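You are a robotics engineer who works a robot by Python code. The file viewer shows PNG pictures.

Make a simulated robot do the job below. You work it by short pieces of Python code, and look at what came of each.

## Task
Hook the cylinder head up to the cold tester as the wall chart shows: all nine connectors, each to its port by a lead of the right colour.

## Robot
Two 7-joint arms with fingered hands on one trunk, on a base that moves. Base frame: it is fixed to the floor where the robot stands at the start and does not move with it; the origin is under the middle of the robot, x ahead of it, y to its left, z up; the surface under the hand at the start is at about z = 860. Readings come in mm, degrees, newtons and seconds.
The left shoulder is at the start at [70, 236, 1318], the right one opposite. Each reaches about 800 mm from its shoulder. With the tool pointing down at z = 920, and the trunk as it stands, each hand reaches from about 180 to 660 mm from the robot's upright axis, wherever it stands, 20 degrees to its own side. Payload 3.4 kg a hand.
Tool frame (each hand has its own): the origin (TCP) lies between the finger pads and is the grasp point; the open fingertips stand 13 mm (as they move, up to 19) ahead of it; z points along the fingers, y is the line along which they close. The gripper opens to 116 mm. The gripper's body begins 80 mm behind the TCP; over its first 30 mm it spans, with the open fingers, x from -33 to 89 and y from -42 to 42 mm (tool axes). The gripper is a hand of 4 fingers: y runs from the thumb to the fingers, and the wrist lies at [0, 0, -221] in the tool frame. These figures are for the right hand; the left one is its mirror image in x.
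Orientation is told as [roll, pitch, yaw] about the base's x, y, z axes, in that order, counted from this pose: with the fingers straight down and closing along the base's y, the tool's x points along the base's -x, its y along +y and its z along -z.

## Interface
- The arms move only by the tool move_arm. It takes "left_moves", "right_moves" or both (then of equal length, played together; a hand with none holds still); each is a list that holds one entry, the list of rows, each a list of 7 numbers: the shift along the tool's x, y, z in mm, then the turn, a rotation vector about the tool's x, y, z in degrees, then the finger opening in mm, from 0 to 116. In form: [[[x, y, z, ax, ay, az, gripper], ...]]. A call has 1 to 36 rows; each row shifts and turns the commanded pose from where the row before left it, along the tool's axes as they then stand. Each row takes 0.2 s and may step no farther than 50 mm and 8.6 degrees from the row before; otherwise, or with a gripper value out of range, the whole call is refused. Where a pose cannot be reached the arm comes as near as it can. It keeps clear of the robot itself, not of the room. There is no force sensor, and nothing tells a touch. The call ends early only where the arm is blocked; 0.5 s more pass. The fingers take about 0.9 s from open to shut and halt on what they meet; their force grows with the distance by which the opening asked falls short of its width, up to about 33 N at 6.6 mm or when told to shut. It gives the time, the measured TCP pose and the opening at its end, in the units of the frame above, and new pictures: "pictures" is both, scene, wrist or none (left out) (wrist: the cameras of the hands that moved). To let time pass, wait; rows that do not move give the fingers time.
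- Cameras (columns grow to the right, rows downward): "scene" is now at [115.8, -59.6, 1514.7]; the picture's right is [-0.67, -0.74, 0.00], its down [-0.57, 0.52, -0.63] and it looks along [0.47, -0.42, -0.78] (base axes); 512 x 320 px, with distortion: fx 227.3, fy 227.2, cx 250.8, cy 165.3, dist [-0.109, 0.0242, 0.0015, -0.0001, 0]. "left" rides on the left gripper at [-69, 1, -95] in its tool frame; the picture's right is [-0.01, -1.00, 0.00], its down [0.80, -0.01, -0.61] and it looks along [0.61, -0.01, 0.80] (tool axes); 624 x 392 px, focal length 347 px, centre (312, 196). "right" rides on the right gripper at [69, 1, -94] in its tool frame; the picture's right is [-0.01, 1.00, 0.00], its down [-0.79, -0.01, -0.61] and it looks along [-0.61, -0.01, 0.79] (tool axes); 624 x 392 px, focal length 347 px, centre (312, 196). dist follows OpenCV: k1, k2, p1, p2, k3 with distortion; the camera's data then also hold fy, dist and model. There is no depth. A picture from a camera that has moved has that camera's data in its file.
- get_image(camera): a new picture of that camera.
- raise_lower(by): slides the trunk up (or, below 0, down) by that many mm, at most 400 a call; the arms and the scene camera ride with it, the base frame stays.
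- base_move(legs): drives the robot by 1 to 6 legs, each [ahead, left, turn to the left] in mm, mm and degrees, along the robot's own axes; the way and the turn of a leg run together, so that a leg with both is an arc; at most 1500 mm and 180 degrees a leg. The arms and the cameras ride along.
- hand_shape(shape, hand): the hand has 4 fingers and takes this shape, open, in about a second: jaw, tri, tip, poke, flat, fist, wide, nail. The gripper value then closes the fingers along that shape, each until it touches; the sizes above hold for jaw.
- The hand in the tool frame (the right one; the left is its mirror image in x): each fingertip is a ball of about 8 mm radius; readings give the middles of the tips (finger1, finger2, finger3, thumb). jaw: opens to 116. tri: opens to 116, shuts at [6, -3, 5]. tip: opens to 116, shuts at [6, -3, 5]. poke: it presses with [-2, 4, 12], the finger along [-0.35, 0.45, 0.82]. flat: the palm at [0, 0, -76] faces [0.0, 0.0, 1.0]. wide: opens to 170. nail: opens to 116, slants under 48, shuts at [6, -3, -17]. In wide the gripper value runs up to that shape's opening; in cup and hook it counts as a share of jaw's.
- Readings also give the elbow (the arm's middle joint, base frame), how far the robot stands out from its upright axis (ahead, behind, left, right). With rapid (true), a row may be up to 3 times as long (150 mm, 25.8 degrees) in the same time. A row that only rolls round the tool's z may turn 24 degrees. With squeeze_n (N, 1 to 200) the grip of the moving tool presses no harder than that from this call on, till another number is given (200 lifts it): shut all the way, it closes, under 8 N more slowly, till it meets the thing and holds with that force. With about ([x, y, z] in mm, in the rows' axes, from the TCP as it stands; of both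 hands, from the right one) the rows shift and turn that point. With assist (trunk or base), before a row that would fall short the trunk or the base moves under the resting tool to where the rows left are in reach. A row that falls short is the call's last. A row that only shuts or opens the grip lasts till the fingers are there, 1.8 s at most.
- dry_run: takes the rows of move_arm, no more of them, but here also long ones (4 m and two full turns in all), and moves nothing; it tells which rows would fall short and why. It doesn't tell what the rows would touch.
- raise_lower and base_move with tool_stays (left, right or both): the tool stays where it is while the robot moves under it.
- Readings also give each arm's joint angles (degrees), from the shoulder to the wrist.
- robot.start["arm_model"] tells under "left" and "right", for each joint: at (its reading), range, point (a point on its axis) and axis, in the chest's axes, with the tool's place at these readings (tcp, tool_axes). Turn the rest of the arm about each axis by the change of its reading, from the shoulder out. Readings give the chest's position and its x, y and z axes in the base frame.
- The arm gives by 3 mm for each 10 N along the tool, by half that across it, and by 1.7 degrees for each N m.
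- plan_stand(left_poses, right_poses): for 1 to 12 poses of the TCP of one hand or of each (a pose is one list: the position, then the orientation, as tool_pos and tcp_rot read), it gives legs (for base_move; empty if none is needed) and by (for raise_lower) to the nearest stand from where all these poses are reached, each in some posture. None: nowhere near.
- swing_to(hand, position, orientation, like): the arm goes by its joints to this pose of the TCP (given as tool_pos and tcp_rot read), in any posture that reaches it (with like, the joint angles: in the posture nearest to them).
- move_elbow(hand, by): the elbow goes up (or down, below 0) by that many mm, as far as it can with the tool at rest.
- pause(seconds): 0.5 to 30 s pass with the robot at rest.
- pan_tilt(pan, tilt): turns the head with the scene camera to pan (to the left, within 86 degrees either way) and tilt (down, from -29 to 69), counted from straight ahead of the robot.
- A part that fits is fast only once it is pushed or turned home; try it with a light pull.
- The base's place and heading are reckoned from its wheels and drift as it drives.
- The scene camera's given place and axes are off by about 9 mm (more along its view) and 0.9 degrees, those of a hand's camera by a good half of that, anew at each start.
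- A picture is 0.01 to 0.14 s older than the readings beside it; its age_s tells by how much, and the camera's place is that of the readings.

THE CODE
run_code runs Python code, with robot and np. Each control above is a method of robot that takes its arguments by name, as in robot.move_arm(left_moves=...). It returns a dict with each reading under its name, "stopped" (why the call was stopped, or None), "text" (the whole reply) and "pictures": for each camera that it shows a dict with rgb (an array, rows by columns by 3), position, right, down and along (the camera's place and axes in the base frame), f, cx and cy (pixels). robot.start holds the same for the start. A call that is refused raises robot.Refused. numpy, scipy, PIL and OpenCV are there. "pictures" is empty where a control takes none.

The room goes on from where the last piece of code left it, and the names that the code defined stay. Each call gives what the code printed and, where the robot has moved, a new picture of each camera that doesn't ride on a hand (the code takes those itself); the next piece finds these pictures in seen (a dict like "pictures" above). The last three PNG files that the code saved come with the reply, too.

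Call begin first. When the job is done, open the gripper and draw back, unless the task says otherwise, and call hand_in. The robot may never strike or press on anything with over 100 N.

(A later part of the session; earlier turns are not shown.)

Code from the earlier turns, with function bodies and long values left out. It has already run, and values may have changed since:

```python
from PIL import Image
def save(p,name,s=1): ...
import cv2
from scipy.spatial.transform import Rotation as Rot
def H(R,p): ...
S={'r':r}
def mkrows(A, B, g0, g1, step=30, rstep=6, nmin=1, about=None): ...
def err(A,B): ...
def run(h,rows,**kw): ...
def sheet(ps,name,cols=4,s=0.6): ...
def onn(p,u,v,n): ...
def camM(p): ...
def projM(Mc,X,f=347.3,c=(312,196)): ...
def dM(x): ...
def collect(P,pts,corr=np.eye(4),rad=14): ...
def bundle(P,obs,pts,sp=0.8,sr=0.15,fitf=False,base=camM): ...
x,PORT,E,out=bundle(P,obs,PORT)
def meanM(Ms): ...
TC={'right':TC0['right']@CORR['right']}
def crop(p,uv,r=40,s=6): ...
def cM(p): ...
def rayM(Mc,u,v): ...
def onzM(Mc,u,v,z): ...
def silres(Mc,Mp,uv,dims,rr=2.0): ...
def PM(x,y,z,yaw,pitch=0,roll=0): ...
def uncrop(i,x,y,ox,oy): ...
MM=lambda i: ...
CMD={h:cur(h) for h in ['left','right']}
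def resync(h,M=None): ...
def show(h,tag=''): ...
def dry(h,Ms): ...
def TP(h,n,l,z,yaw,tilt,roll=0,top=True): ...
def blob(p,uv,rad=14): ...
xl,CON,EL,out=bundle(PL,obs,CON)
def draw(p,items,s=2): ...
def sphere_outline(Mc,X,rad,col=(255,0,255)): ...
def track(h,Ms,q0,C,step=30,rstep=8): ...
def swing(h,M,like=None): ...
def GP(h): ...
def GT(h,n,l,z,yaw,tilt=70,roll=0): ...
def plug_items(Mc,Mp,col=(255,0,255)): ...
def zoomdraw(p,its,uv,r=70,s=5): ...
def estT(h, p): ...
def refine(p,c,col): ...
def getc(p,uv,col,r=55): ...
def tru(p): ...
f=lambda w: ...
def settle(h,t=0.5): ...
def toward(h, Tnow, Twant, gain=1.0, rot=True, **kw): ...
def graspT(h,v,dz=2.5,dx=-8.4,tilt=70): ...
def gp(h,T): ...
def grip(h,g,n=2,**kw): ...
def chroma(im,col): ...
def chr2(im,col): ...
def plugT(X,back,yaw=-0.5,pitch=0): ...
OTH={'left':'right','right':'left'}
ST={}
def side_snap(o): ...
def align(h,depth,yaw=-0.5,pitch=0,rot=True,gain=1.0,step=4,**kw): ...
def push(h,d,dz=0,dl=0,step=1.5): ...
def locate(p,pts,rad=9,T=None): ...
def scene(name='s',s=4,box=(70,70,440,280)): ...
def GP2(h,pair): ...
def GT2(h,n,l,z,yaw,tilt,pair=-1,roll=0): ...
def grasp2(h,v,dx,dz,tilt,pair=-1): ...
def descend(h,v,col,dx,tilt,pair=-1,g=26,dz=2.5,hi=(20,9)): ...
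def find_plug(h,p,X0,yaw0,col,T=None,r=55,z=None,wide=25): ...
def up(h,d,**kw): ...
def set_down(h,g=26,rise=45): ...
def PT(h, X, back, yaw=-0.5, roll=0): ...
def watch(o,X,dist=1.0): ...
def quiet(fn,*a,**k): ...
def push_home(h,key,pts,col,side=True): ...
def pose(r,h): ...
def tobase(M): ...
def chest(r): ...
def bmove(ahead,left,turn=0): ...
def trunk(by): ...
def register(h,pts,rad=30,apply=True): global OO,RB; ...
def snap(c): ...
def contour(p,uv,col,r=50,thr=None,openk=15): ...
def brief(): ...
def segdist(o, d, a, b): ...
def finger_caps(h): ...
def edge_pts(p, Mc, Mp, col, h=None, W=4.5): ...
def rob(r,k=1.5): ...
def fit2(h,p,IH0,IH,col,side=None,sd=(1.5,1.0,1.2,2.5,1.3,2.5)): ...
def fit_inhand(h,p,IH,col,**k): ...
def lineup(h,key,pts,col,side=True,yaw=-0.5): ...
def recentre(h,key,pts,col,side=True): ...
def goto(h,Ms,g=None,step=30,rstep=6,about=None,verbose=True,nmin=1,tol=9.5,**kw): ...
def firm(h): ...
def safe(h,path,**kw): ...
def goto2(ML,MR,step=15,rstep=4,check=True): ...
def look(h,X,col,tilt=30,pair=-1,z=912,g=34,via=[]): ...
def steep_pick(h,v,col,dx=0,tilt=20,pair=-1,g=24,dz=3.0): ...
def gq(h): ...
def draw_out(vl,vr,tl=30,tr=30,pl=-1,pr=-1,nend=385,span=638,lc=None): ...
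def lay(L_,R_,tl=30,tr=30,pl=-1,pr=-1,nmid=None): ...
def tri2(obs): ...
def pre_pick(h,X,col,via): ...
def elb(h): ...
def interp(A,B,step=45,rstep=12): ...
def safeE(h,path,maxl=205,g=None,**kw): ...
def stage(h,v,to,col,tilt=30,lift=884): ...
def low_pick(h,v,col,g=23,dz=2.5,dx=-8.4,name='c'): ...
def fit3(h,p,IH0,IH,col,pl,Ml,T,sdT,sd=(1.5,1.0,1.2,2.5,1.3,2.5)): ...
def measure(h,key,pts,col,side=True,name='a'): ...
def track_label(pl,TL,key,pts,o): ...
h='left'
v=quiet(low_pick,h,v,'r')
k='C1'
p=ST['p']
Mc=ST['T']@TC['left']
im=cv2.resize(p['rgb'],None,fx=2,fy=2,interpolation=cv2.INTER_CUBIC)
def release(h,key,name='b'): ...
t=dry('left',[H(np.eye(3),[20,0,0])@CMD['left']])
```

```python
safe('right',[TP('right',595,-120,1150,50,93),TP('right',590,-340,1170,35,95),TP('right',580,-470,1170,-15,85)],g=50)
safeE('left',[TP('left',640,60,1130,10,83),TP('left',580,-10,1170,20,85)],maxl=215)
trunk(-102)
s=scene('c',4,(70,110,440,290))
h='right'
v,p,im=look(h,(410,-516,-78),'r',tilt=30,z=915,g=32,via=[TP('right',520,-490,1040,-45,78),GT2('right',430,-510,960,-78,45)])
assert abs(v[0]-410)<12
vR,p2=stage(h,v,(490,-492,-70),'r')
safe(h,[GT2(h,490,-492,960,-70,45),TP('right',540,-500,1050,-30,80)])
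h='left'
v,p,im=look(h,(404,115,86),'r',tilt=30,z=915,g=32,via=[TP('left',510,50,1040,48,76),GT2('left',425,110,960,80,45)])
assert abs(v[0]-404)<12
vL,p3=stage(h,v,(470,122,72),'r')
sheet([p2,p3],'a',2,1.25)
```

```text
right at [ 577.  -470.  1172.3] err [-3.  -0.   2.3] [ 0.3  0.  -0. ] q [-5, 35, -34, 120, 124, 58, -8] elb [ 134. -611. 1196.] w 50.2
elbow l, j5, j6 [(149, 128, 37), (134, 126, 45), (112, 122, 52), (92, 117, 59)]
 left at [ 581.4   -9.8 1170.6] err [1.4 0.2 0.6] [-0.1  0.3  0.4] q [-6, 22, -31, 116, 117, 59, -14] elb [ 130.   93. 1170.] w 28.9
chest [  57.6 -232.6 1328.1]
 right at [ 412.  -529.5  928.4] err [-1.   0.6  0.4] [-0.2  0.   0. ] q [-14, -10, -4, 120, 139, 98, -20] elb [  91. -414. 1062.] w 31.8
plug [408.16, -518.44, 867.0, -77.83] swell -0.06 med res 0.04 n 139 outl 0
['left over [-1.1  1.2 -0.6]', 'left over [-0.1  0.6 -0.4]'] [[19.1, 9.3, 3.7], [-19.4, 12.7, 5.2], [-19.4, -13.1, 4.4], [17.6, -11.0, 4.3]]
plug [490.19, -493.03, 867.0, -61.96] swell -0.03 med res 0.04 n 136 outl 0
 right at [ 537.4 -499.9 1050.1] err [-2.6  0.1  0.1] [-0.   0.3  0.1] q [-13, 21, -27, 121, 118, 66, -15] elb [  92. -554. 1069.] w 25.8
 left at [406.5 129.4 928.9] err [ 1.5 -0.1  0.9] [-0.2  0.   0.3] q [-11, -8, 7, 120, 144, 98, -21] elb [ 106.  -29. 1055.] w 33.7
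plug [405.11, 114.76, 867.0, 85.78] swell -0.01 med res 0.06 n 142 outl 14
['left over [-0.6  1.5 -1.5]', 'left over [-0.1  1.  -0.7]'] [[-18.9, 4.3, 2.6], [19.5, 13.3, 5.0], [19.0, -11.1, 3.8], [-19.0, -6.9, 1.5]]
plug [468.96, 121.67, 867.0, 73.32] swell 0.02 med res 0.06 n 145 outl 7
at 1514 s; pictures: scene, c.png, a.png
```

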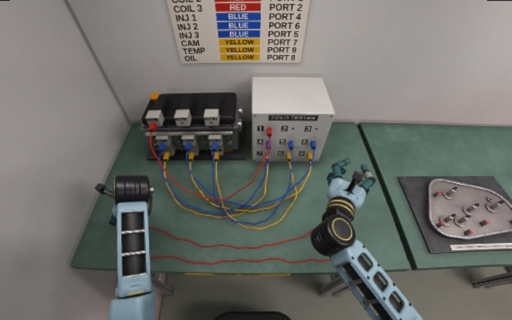

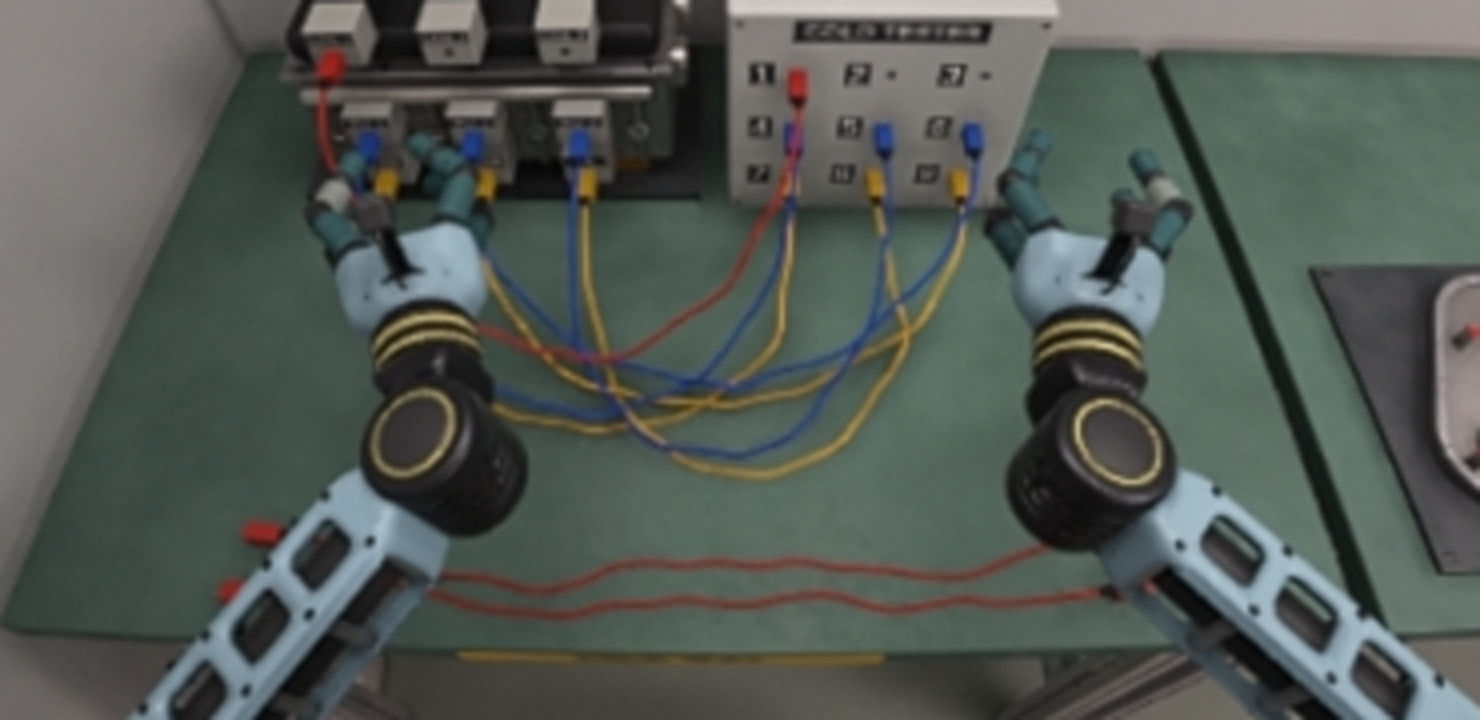

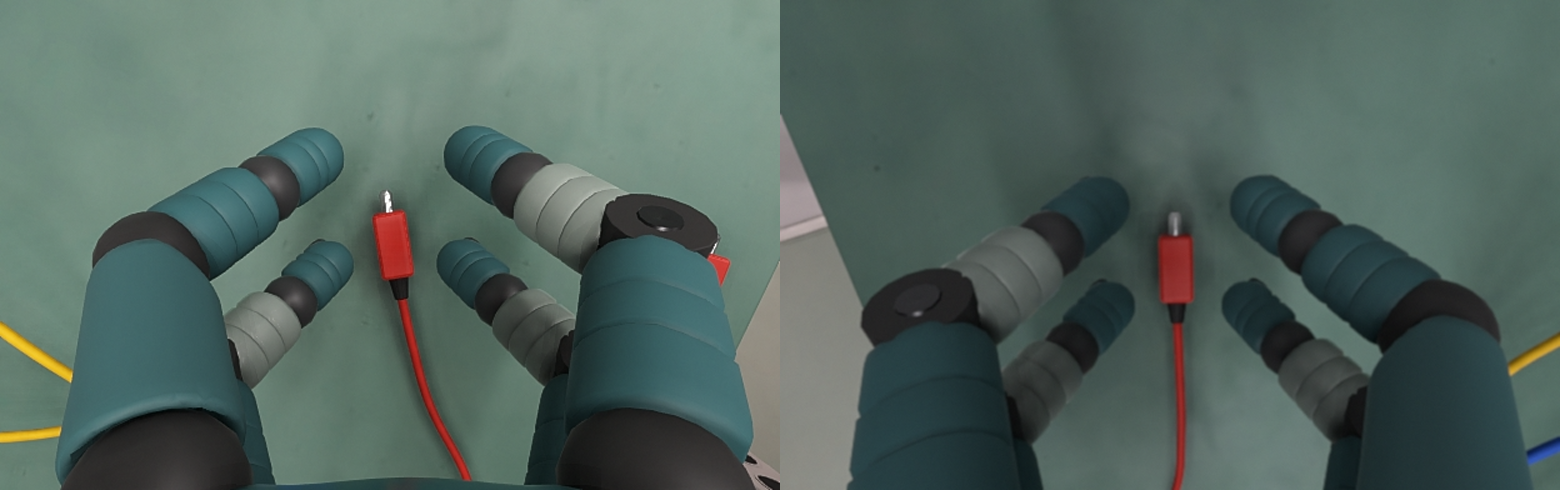

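```python
v,p,im=pre_pick(h,(vL[0],vL[1],vL[3]),'r',[])
v=quiet(low_pick,h,v,'r');brief();print(S['log'][-220:])
safe('left',[GT('left',470,95,935,68)],step=15)
trunk(102)
k='C2'
safeE('left',[GT('left',550,30,1085,35),GT('left',610,CON[k][1],1085,2),PT('left',CON[k],45,-0.3)],maxl=210)
print(dry('left',[PT('left',CON[k],-18,-0.3)]))
safe('right',[TP('right',590,-440,1170,0,88),TP('right',590,-320,1160,35,95),watch('right',CON[k])],g=116)
quiet(lineup,'left',k,CON,'r',yaw=-0.3);brief();print(elb('left'))
def xcheck(h,Xs,name='b'):
    p=ST['p'];Mc=ST['T']@TC[h]
    im=cv2.resize(p['rgb'],None,fx=2,fy=2,interpolation=cv2.INTER_CUBIC)
    for X in Xs:
        uv=projM(Mc,X)[0]*2;cv2.circle(im,(int(round(uv[0])),int(round(uv[1]))),3,(0,255,0),1)
    Image.fromarray(im).save(name+'.png')
xcheck('left',[CON[k]+[0,20,22],CON[k]+[0,-20,22],CON['C3']])
```

```text
left at [468.2 117.3 931.8] err [1.1 2.  0.2] [-0.1 -0.   0.3] q [-8, -2, -13, 94, 106, 86, 2] elb [ 119.  -13. 1055.] w 32.1
plug [469.8, 121.96, 867.0, 73.03] swell -0.04 med res 0.05 n 143 outl 10
left over [-0.2 -0.6  0.5]
 left at [467.9 116.9 888.2] err [1.7 1.3 0.3] [-0.  -0.   0.4] q [-7, -3, -13, 84, 105, 83, 10] elb [ 127.  -16. 1054.] w 24.1
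IH0 [18.2  0.4 13. ] pinch in plug [-7.8 -0.5  2. ]
 [-19.0, -12.3, 4.0]]
grip 4 7.1 [[-19.4, 4.0, 1.9], [19.0, 11.6, 5.3], [19.3, -12.2, 4.9], [-20.0, -6.8, 2.7]]
inhand d [-0.02, 0.73, 0.35, -0.23, -0.08, 0.63, -0.17, -0.12] main 44 0.02 side 0 9.0 tip [ 9.6  1.4 35.4]

 left at [471.3  97.9 955. ] err [0.6 1.2 0.4] [-0.1 -0.2  0.1] q [-11, -2, -16, 102, 106, 84, -3] elb [ 102.  -11. 1056.] w 6.7
chest [  58.3 -230.3 1430. ]
elbow l, j5, j6 [(3, 108, 79), (16, 113, 72), (35, 121, 65), (61, 129, 57), (90, 139, 49), (123, 152, 40), (116, 153, 33)]
 left at [ 642.1  -16.6 1079.2] err [-1.3  0.5  2.2] [ 0.1 -0.1 -0.1] q [1, 26, -25, 101, 153, 33, -35] elb [ 161.  117. 1179.] w 6.7
every row is in reach
 right at [ 603.3 -141.8 1116.5] err [-1.7  1.4  1.8] [0.1 0.1 0.1] q [41, 21, -80, 74, 50, 22, 88] elb [ 302. -543. 1231.] w 116.0
>> tip-hole [-45.71, 2.25, 1.69] yaw -0.1 pitch up 1.3 cmd err [-1.5  2.1  1.4] n (43, 72) 2 w [ 0.7  0.5 -0.1  0.  -1.3  1. ] [ 0.2 -0.  -0.1] None
>> tip-hole [-12.82, -0.11, 1.09] yaw -0.1 pitch up 1.0 cmd err [-2.2  2.   1.9] n (42, 64) 1 w [ 0.5  0.5 -0.1  0.1 -2.2  1. ] [0.1 0.  0.4] None
>> tip-hole [-2.34, -0.68, -0.92] yaw -0.8 pitch up 0.0 cmd err [-1.8  1.5  1.2] n (43, 62) 1 w [ 0.9  0.6 -0.2  0.6 -2.3  0.7] [ 0.2 -0.  -0. ] None
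>> tip-hole [-2.05, -0.24, 0.2] yaw -1.0 pitch up -0.2 cmd err [-1.8  1.4  1.5] n (43, 63) 1 w [ 0.8  0.6 -0.1  0.2 -2.2  0.7] [ 0.2 -0.   0. ] ([0.12, 0.12], 0.99)
 left at [ 686.7  -17.8 1078.4] err [-1.4  0.7  2.2] [-0.1 -0.1 -0.3] q [12, 26, -29, 92, 161, 34, -38] elb [ 208.  114. 1189.] w 6.7
[ 205.3  113.9 1188.7]
at 1550 s; pictures: scene, c.png, a.png, b.png
```

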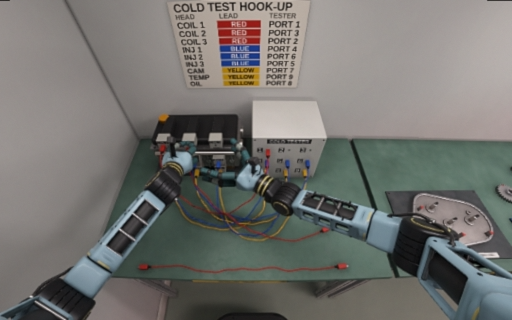

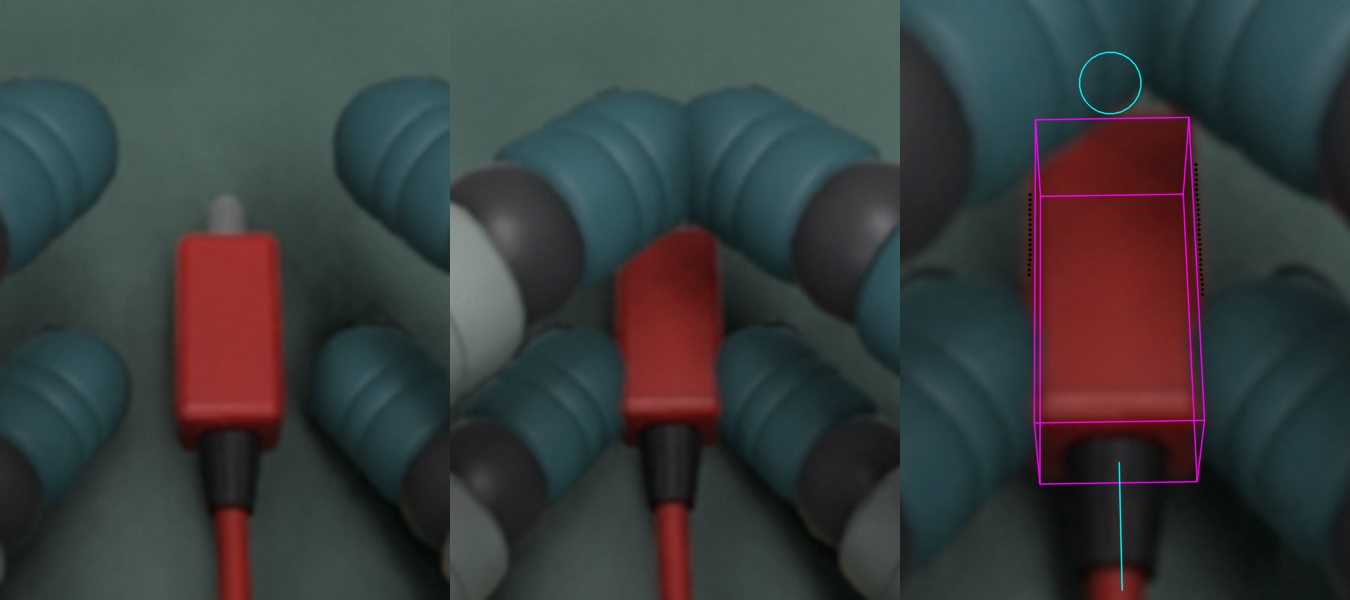

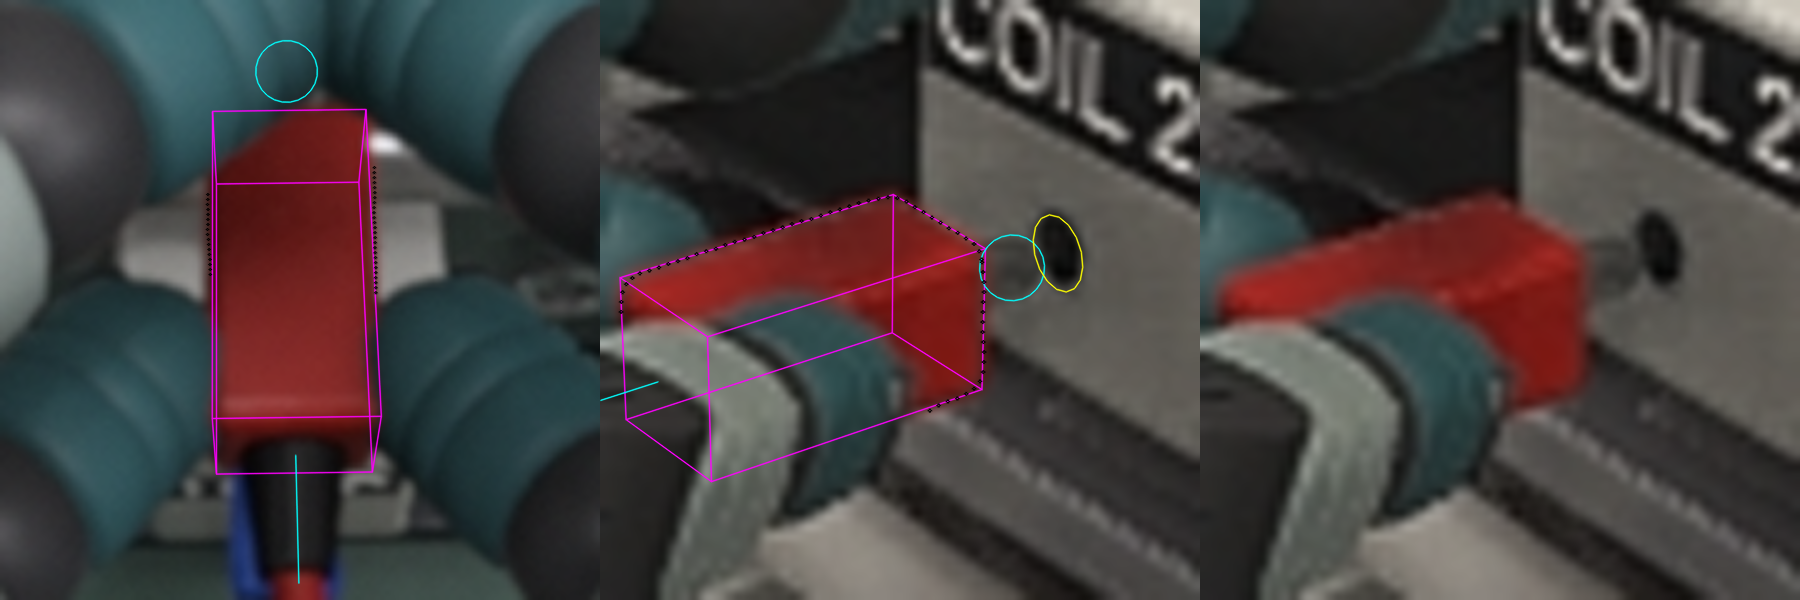

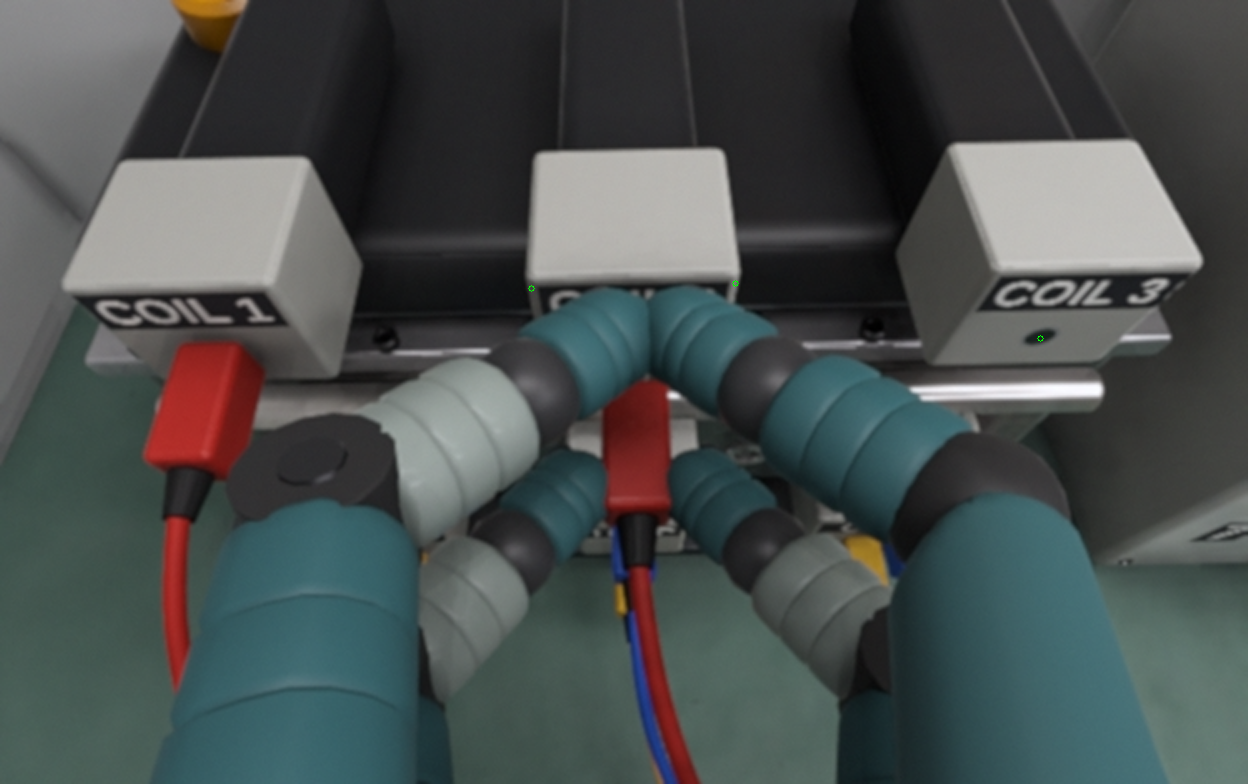

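```python
t=dry('left',[H(np.eye(3),[20,0,0])@CMD['left']]);print(t)
if 'every' in t:
    ok=push_home('left',k,CON,'r');show('left');print(ST.get('lab'))
    if ok: release('left',k);show('left')
```

```text
every row is in reach
push depth [2.72, 0.17, 0.03] lag 2.2 yaw -0.5 pit -1.0 tip [ 9.1  1.3 36.1]
push depth [4.61, -0.21, 0.26] lag 3.0 yaw 0.8 pit 0.1 tip [ 8.1  2.  34.7]
push depth [6.1, 0.2, -0.1] lag 4.9 yaw 0.7 pit 0.1 tip [ 8.4  1.8 34.9]
push depth [10.3, -0.1, 0.13] lag 4.0 yaw 0.3 pit -0.5 tip [ 8.6  1.7 34.7]
push depth [10.38, -0.38, 0.32] lag 5.4 yaw -0.2 pit -1.3 tip [ 8.9  1.5 34.5]
pull depth [10.04, -0.46, 0.35] lag -1.3 yaw 0.0 pit -0.2 tip [ 8.   1.4 34.9]
HOME
 left at [ 698.4  -17.3 1076.2] err [-2.8  1.3  0. ] [-0.1 -0.1 -0.3] q [14, 25, -30, 89, 162, 33, -38] elb [ 216.  107. 1191.] w 7.5
([-0.62, -0.12], 0.96)
 left at [ 661.9  -18.7 1107.6] err [-2.7 -0.1  1.3] [ 0.3 -0.  -0. ] q [5, 24, -26, 101, 150, 38, -33] elb [ 178.  103. 1177.] w 28.2
at 1564 s; pictures: scene, a.png, b.png
```

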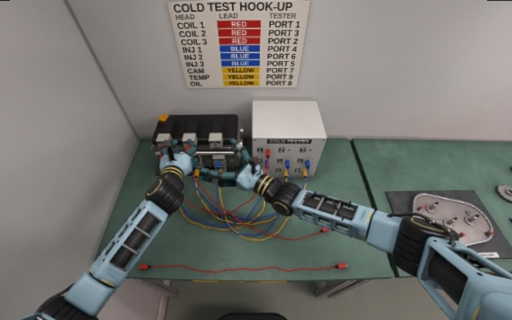

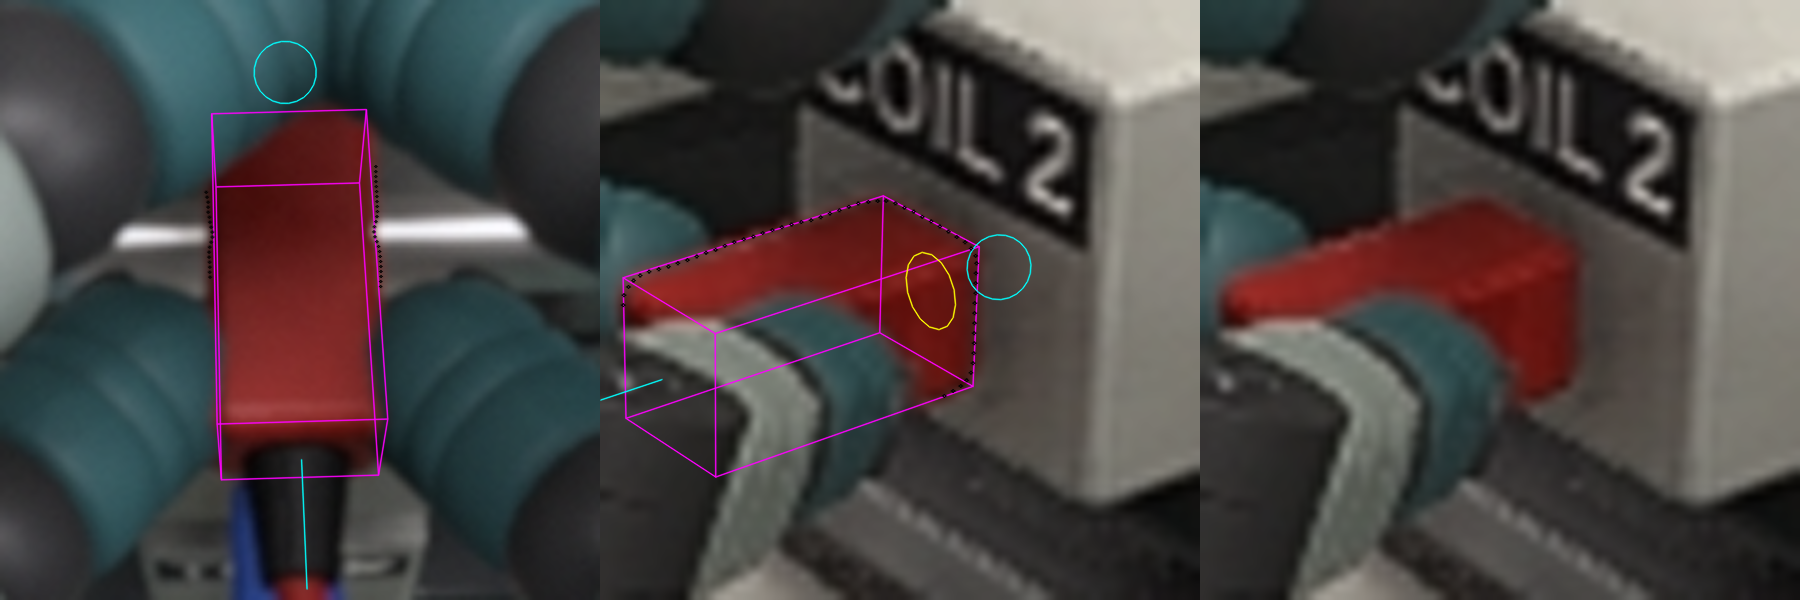

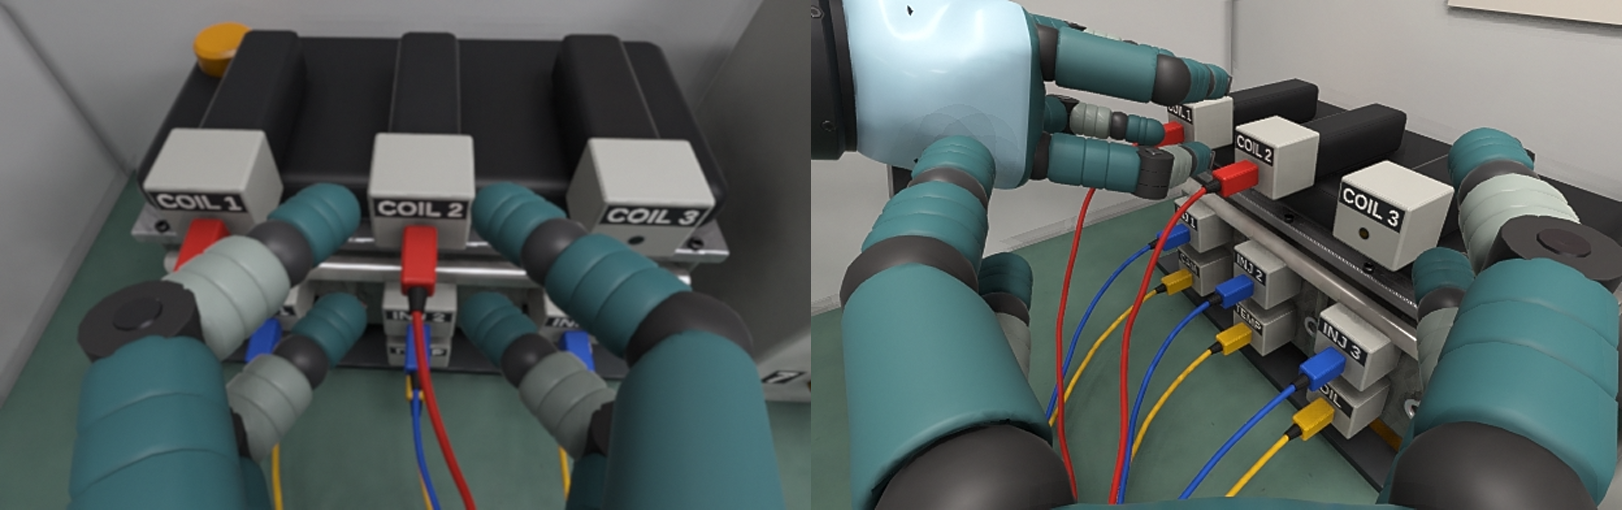

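```python
safe('right',[TP('right',590,-320,1170,35,95),TP('right',580,-470,1170,-15,85)],g=50)
safeE('left',[TP('left',630,-20,1140,10,83),TP('left',575,-30,1180,20,85)],maxl=215)
trunk(-102)
s=scene('b',4,(70,110,440,290))
h='right'
v,p,im=pre_pick(h,(490,-490,-64),'r',[TP('right',540,-480,1030,-40,78)])
save(p,'a',1.5)
```

```text
right at [ 581.6 -468.6 1171. ] err [1.6 1.4 1. ] [0.  0.1 0.3] q [-1, 37, -37, 119, 126, 60, -6] elb [ 145. -619. 1201.] w 50.0
elbow l, j5, j6 [(81, 136, 37), (62, 123, 37), (43, 116, 43), (29, 110, 49)]
 left at [ 573.8  -30.6 1182.1] err [-1.2 -0.6  2.1] [-0.1  0.1 -0.1] q [-12, 8, -25, 118, 110, 50, -23] elb [  97.   30. 1158.] w 28.2
chest [  57.2 -229.8 1329.8]
 right at [ 487.4 -485.   931.8] err [ 0.3 -1.   0.2] [-0.4 -0.1 -0.6] q [-1, 2, -33, 88, 111, 95, 6] elb [ 145. -461. 1053.] w 31.9
plug [489.79, -490.77, 867.0, -69.49] swell -0.02 med res 0.03 n 129 outl 0
at 1578 s; pictures: scene, b.png, a.png
```

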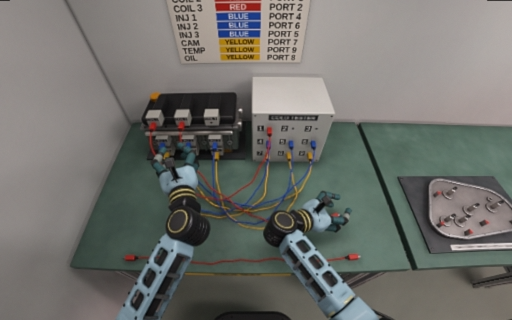

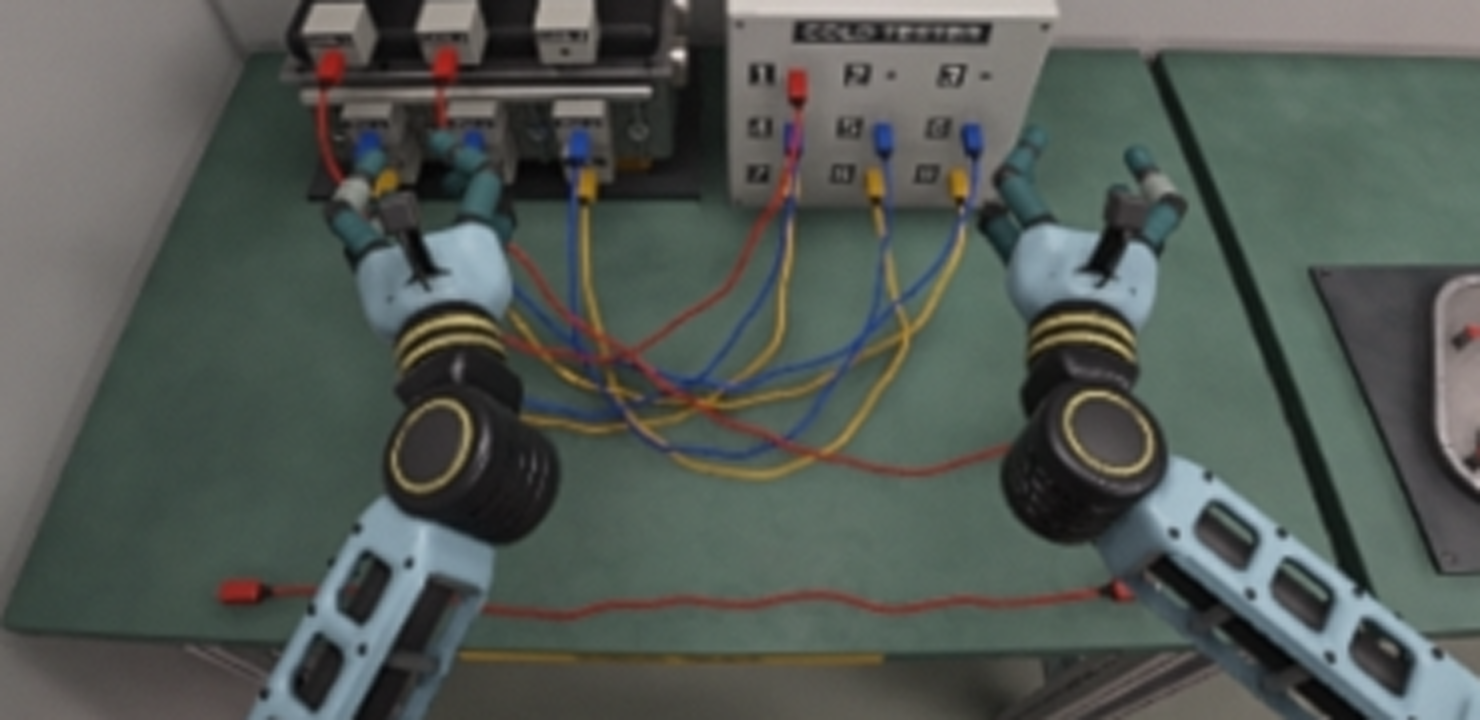

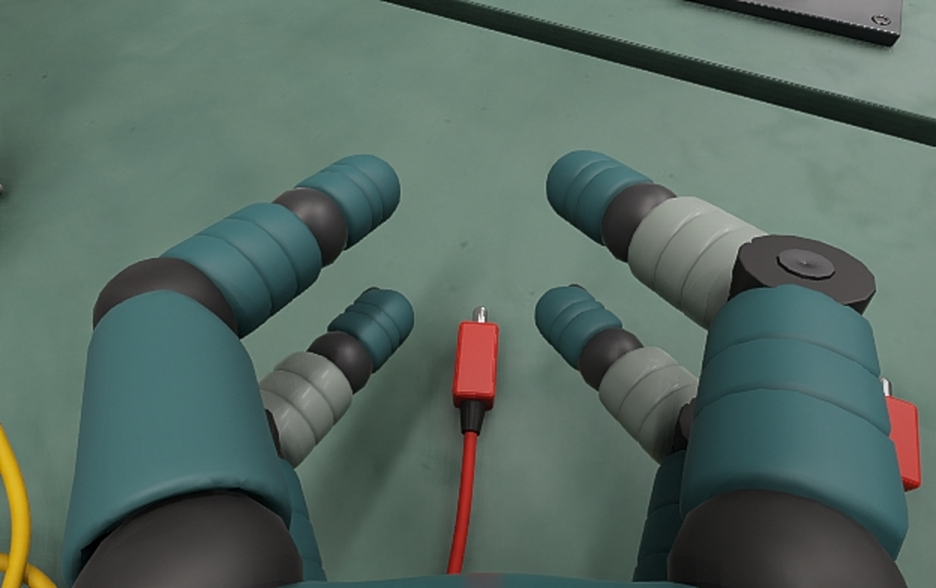

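```python
v=quiet(low_pick,h,v,'r');brief();print(S['log'][-220:])
safe('right',[GT('right',490,-478,935,-68)],step=15)
trunk(95)
k=3
path=[GT('right',555,-455,1060,-35),GT('right',610,PORT[k][1],1060,-0.5),PT('right',PORT[k],45)]
print(dry('right',path+[PT('right',PORT[k],-18)]))
safe('right',path,step=20,rstep=5)
safe('left',[TP('left',590,-150,1150,-30,92),watch('left',PORT[k])],g=116)
quiet(lineup,'right',k,PORT,'r');brief()
xcheck('right',[PORT[2],PORT[6]+[-28,7,7],PORT[6]+[-28,-7,7],PORT[4]+[-28,7,7],PORT[4]+[-28,-7,7]])
```

```text
left over [-0.4  0.6  0. ]
 right at [ 486.9 -484.1  888.5] err [-0.1  0.2 -2.5] [-0.3  0.1 -0.1] q [3, -3, -30, 74, 110, 95, 14] elb [ 165. -437. 1059.] w 22.8
IH0 [-18.7   0.2  13.1] pinch in plug [-7.7  0.2  2.5]
[17.4, -11.3, 4.9]]
grip 4 6.7 [[19.4, 4.9, 2.0], [-19.3, 11.4, 4.9], [-18.6, -11.3, 4.7], [17.8, -6.8, 2.2]]
inhand d [-0.2, 0.38, -0.34, 0.37, 0.15, -0.09, -0.07, -0.55] main 87 0.02 side 0 9.0 tip [-11.   -0.2  35.6]

 right at [ 492.2 -480.1  952.8] err [ 1.5 -0.4 -1.8] [-0.3  0.  -0.5] q [1, -2, -32, 89, 109, 99, 3] elb [ 156. -448. 1055.] w 6.2
chest [  58.2 -229.3 1423.1]
every row is in reach
 right at [ 638.7 -437.8 1054.4] err [-2.  -0.4  0.5] [0.2 0.  0.3] q [6, 31, -35, 98, 146, 37, -20] elb [ 175. -591. 1183.] w 6.2
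 left at [ 608.3 -313.6 1088.4] err [ 3.3 -2.5 -2.1] [-0.1 -0.4  0.2] q [12, -1, -26, 68, 115, -32, -23] elb [ 213.  -10. 1157.] w 115.6
>> tip-hole [-43.95, 1.6, 1.72] yaw -0.4 pitch up 1.0 cmd err [0.6 1.  1.1] n (89, 75) 2 w [ 0.3  0.5 -0.3  0.7 -0.9 -0.3] [0.2 0.1 0. ] None
>> tip-hole [-12.33, 0.81, 0.78] yaw -0.7 pitch up -0.3 cmd err [0.5 1.9 1.9] n (89, 65) 1 w [ 0.   0.5 -0.1  0.6 -0.6 -0.5] [-0.   0.   0.1] None
>> tip-hole [-3.45, 0.33, -0.68] yaw -0.6 pitch up -0.2 cmd err [-0.2  2.2  1.5] n (88, 64) 1 w [ 0.2  0.5 -0.3  1.2 -0.4 -0.3] [ 0.2  0.1 -0. ] ([0.0, -0.12], 1.0)
>> tip-hole [-1.19, 0.07, -0.41] yaw -0.6 pitch up -0.3 cmd err [0.6 2.2 1.1] n (88, 63) 1 w [ 0.3  0.5 -0.3  1.3 -0.3 -0.3] [0.3 0.1 0. ] ([-0.12, 0.0], 0.99)
>> tip-hole [-2.05, -0.47, -0.27] yaw -0.5 pitch up -0.2 cmd err [0.7 1.7 0.4] n (89, 63) 1 w [ 0.1  0.5 -0.1  1.5 -0.4 -0.3] [0.1 0.  0. ] ([0.0, 0.0], 1.0)
>> tip-hole [-1.78, -0.13, -0.24] yaw -0.6 pitch up -0.3 cmd err [0.9 1.7 0.2] n (88, 63) 1 w [ 0.1  0.5 -0.1  1.2 -0.3 -0.4] [0.1 0.  0. ] ([0.0, 0.0], 0.99)
 right at [ 682.8 -438.2 1053.2] err [-0.1  1.7 -0.2] [ 0.3 -0.   0. ] q [14, 28, -37, 88, 150, 34, -22] elb [ 213. -577. 1184.] w 6.2
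at 1609 s; pictures: scene, c.png, a.png, b.png
```

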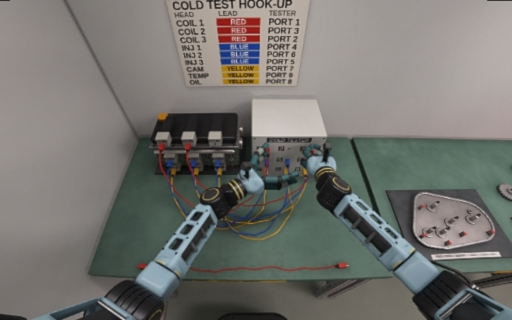

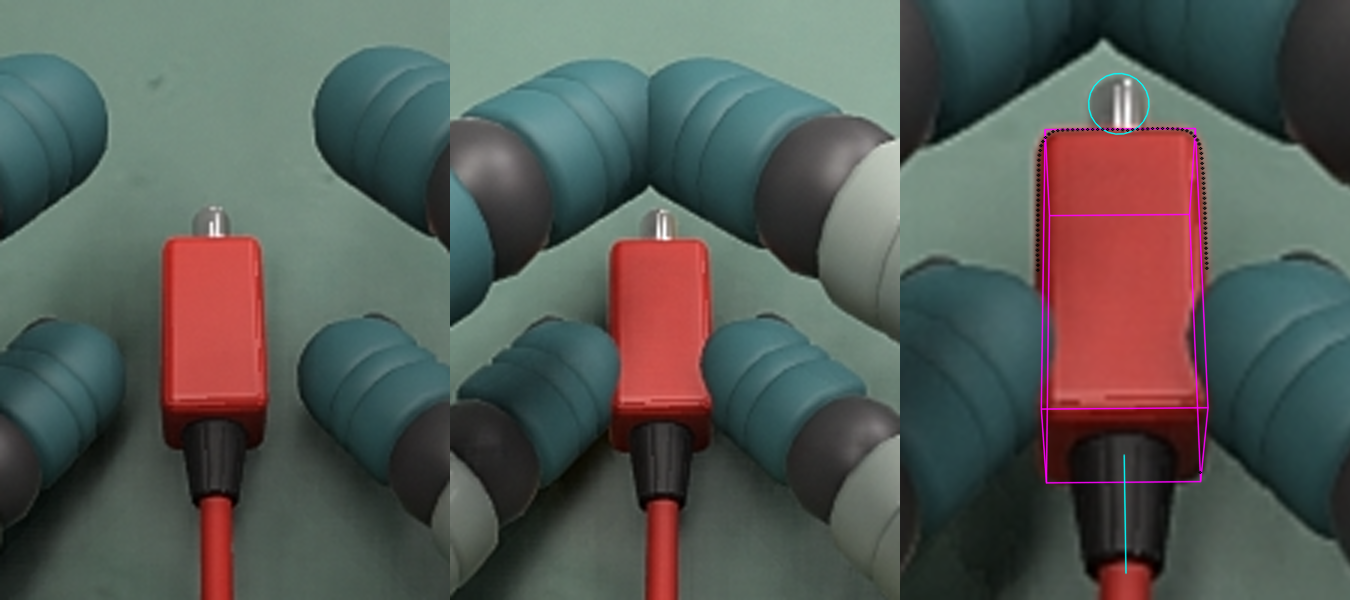

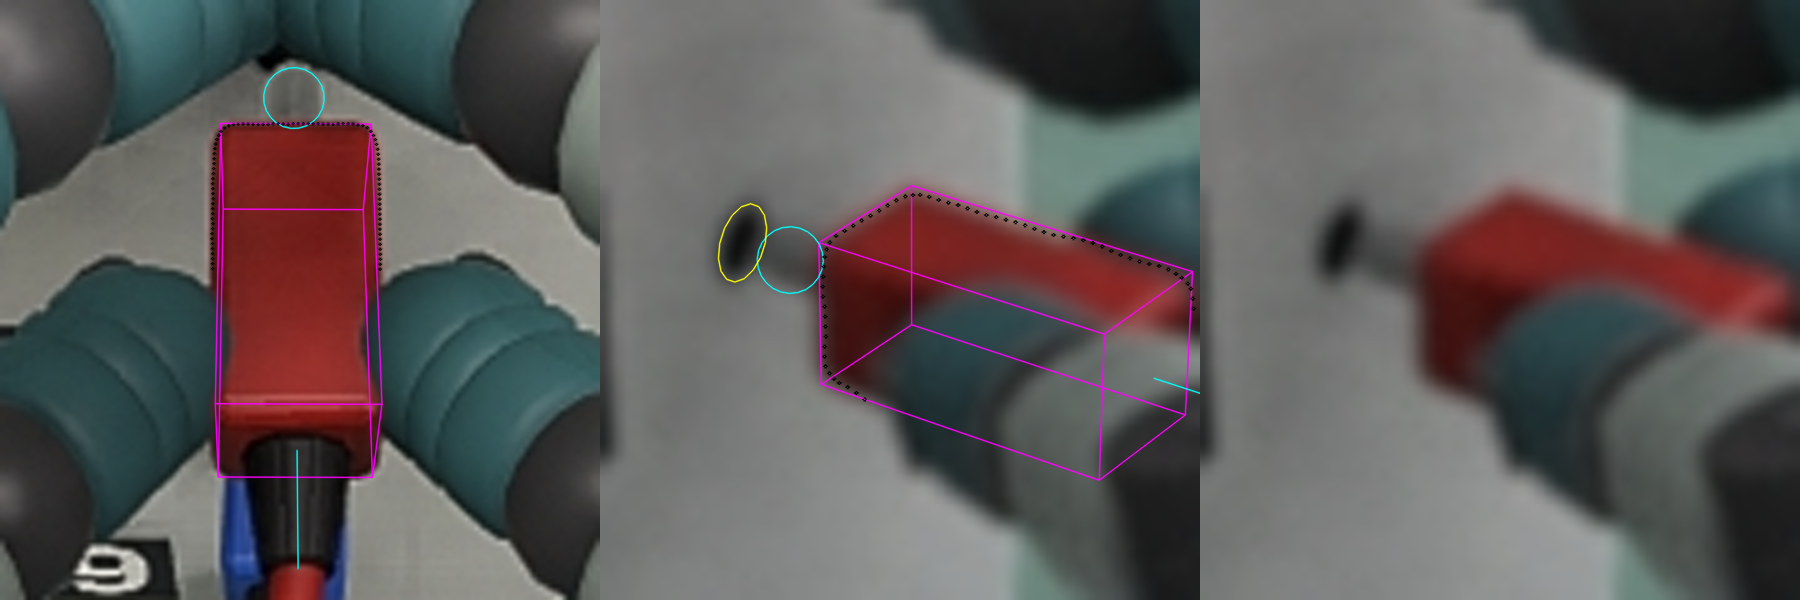

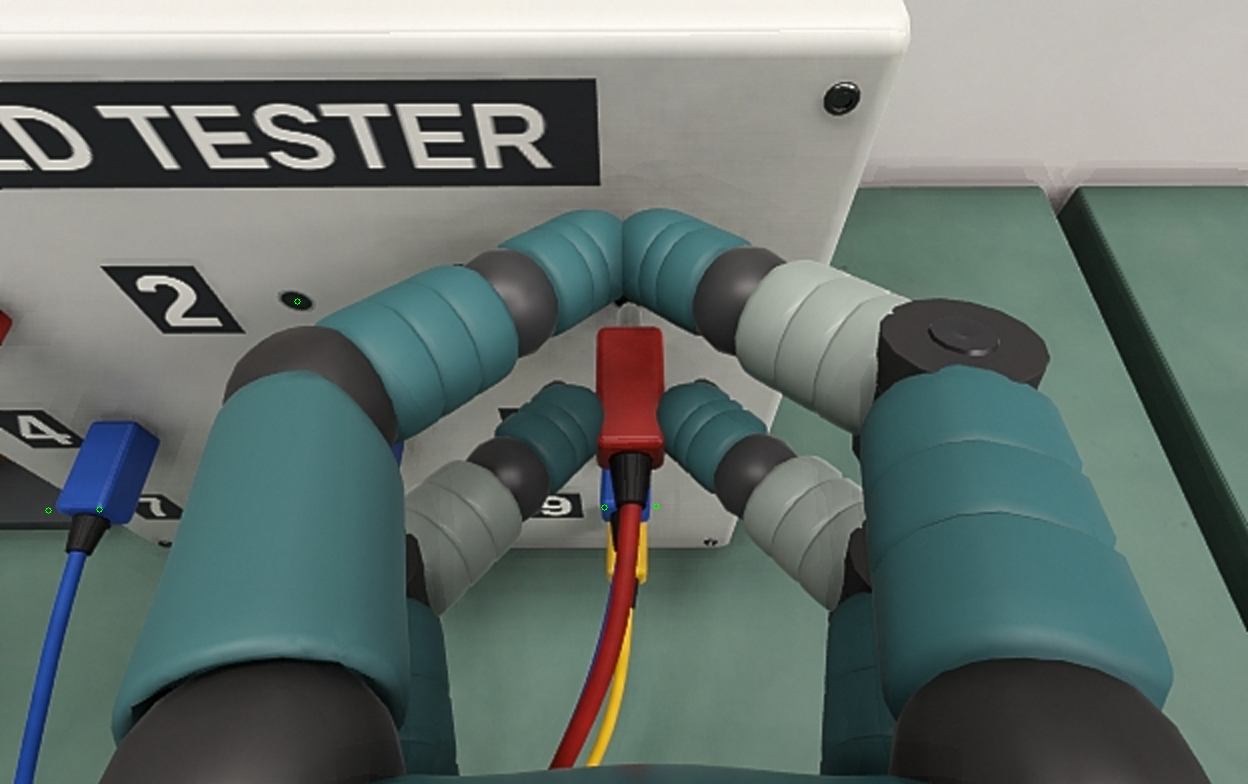

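```python
ok=push_home('right',3,PORT,'r');print(ST.get('lab'))
if ok: release('right',3)
```

```text
push depth [2.7, 0.36, -0.23] lag 2.0 yaw -0.2 pit -0.9 tip [-10.9  -0.3  35.6]
push depth [5.02, -0.15, -0.65] lag 2.9 yaw 0.1 pit -2.6 tip [-12.3  -0.4  36. ]
push depth [6.33, 0.08, -0.54] lag 4.6 yaw -0.3 pit -1.4 tip [-11.4  -0.3  35.1]
push depth [10.19, -0.21, -0.54] lag 4.3 yaw 0.4 pit -0.6 tip [-11.3  -0.6  35.1]
push depth [10.26, -0.46, -0.51] lag 5.9 yaw -0.3 pit -1.0 tip [-11.6  -0.3  35.1]
pull depth [9.93, 0.04, -0.1] lag -1.0 yaw 0.7 pit 0.2 tip [-10.8  -0.8  35.8]
HOME
([0.38, -0.25], 0.97)
at 1623 s; pictures: scene, a.png, b.png
```

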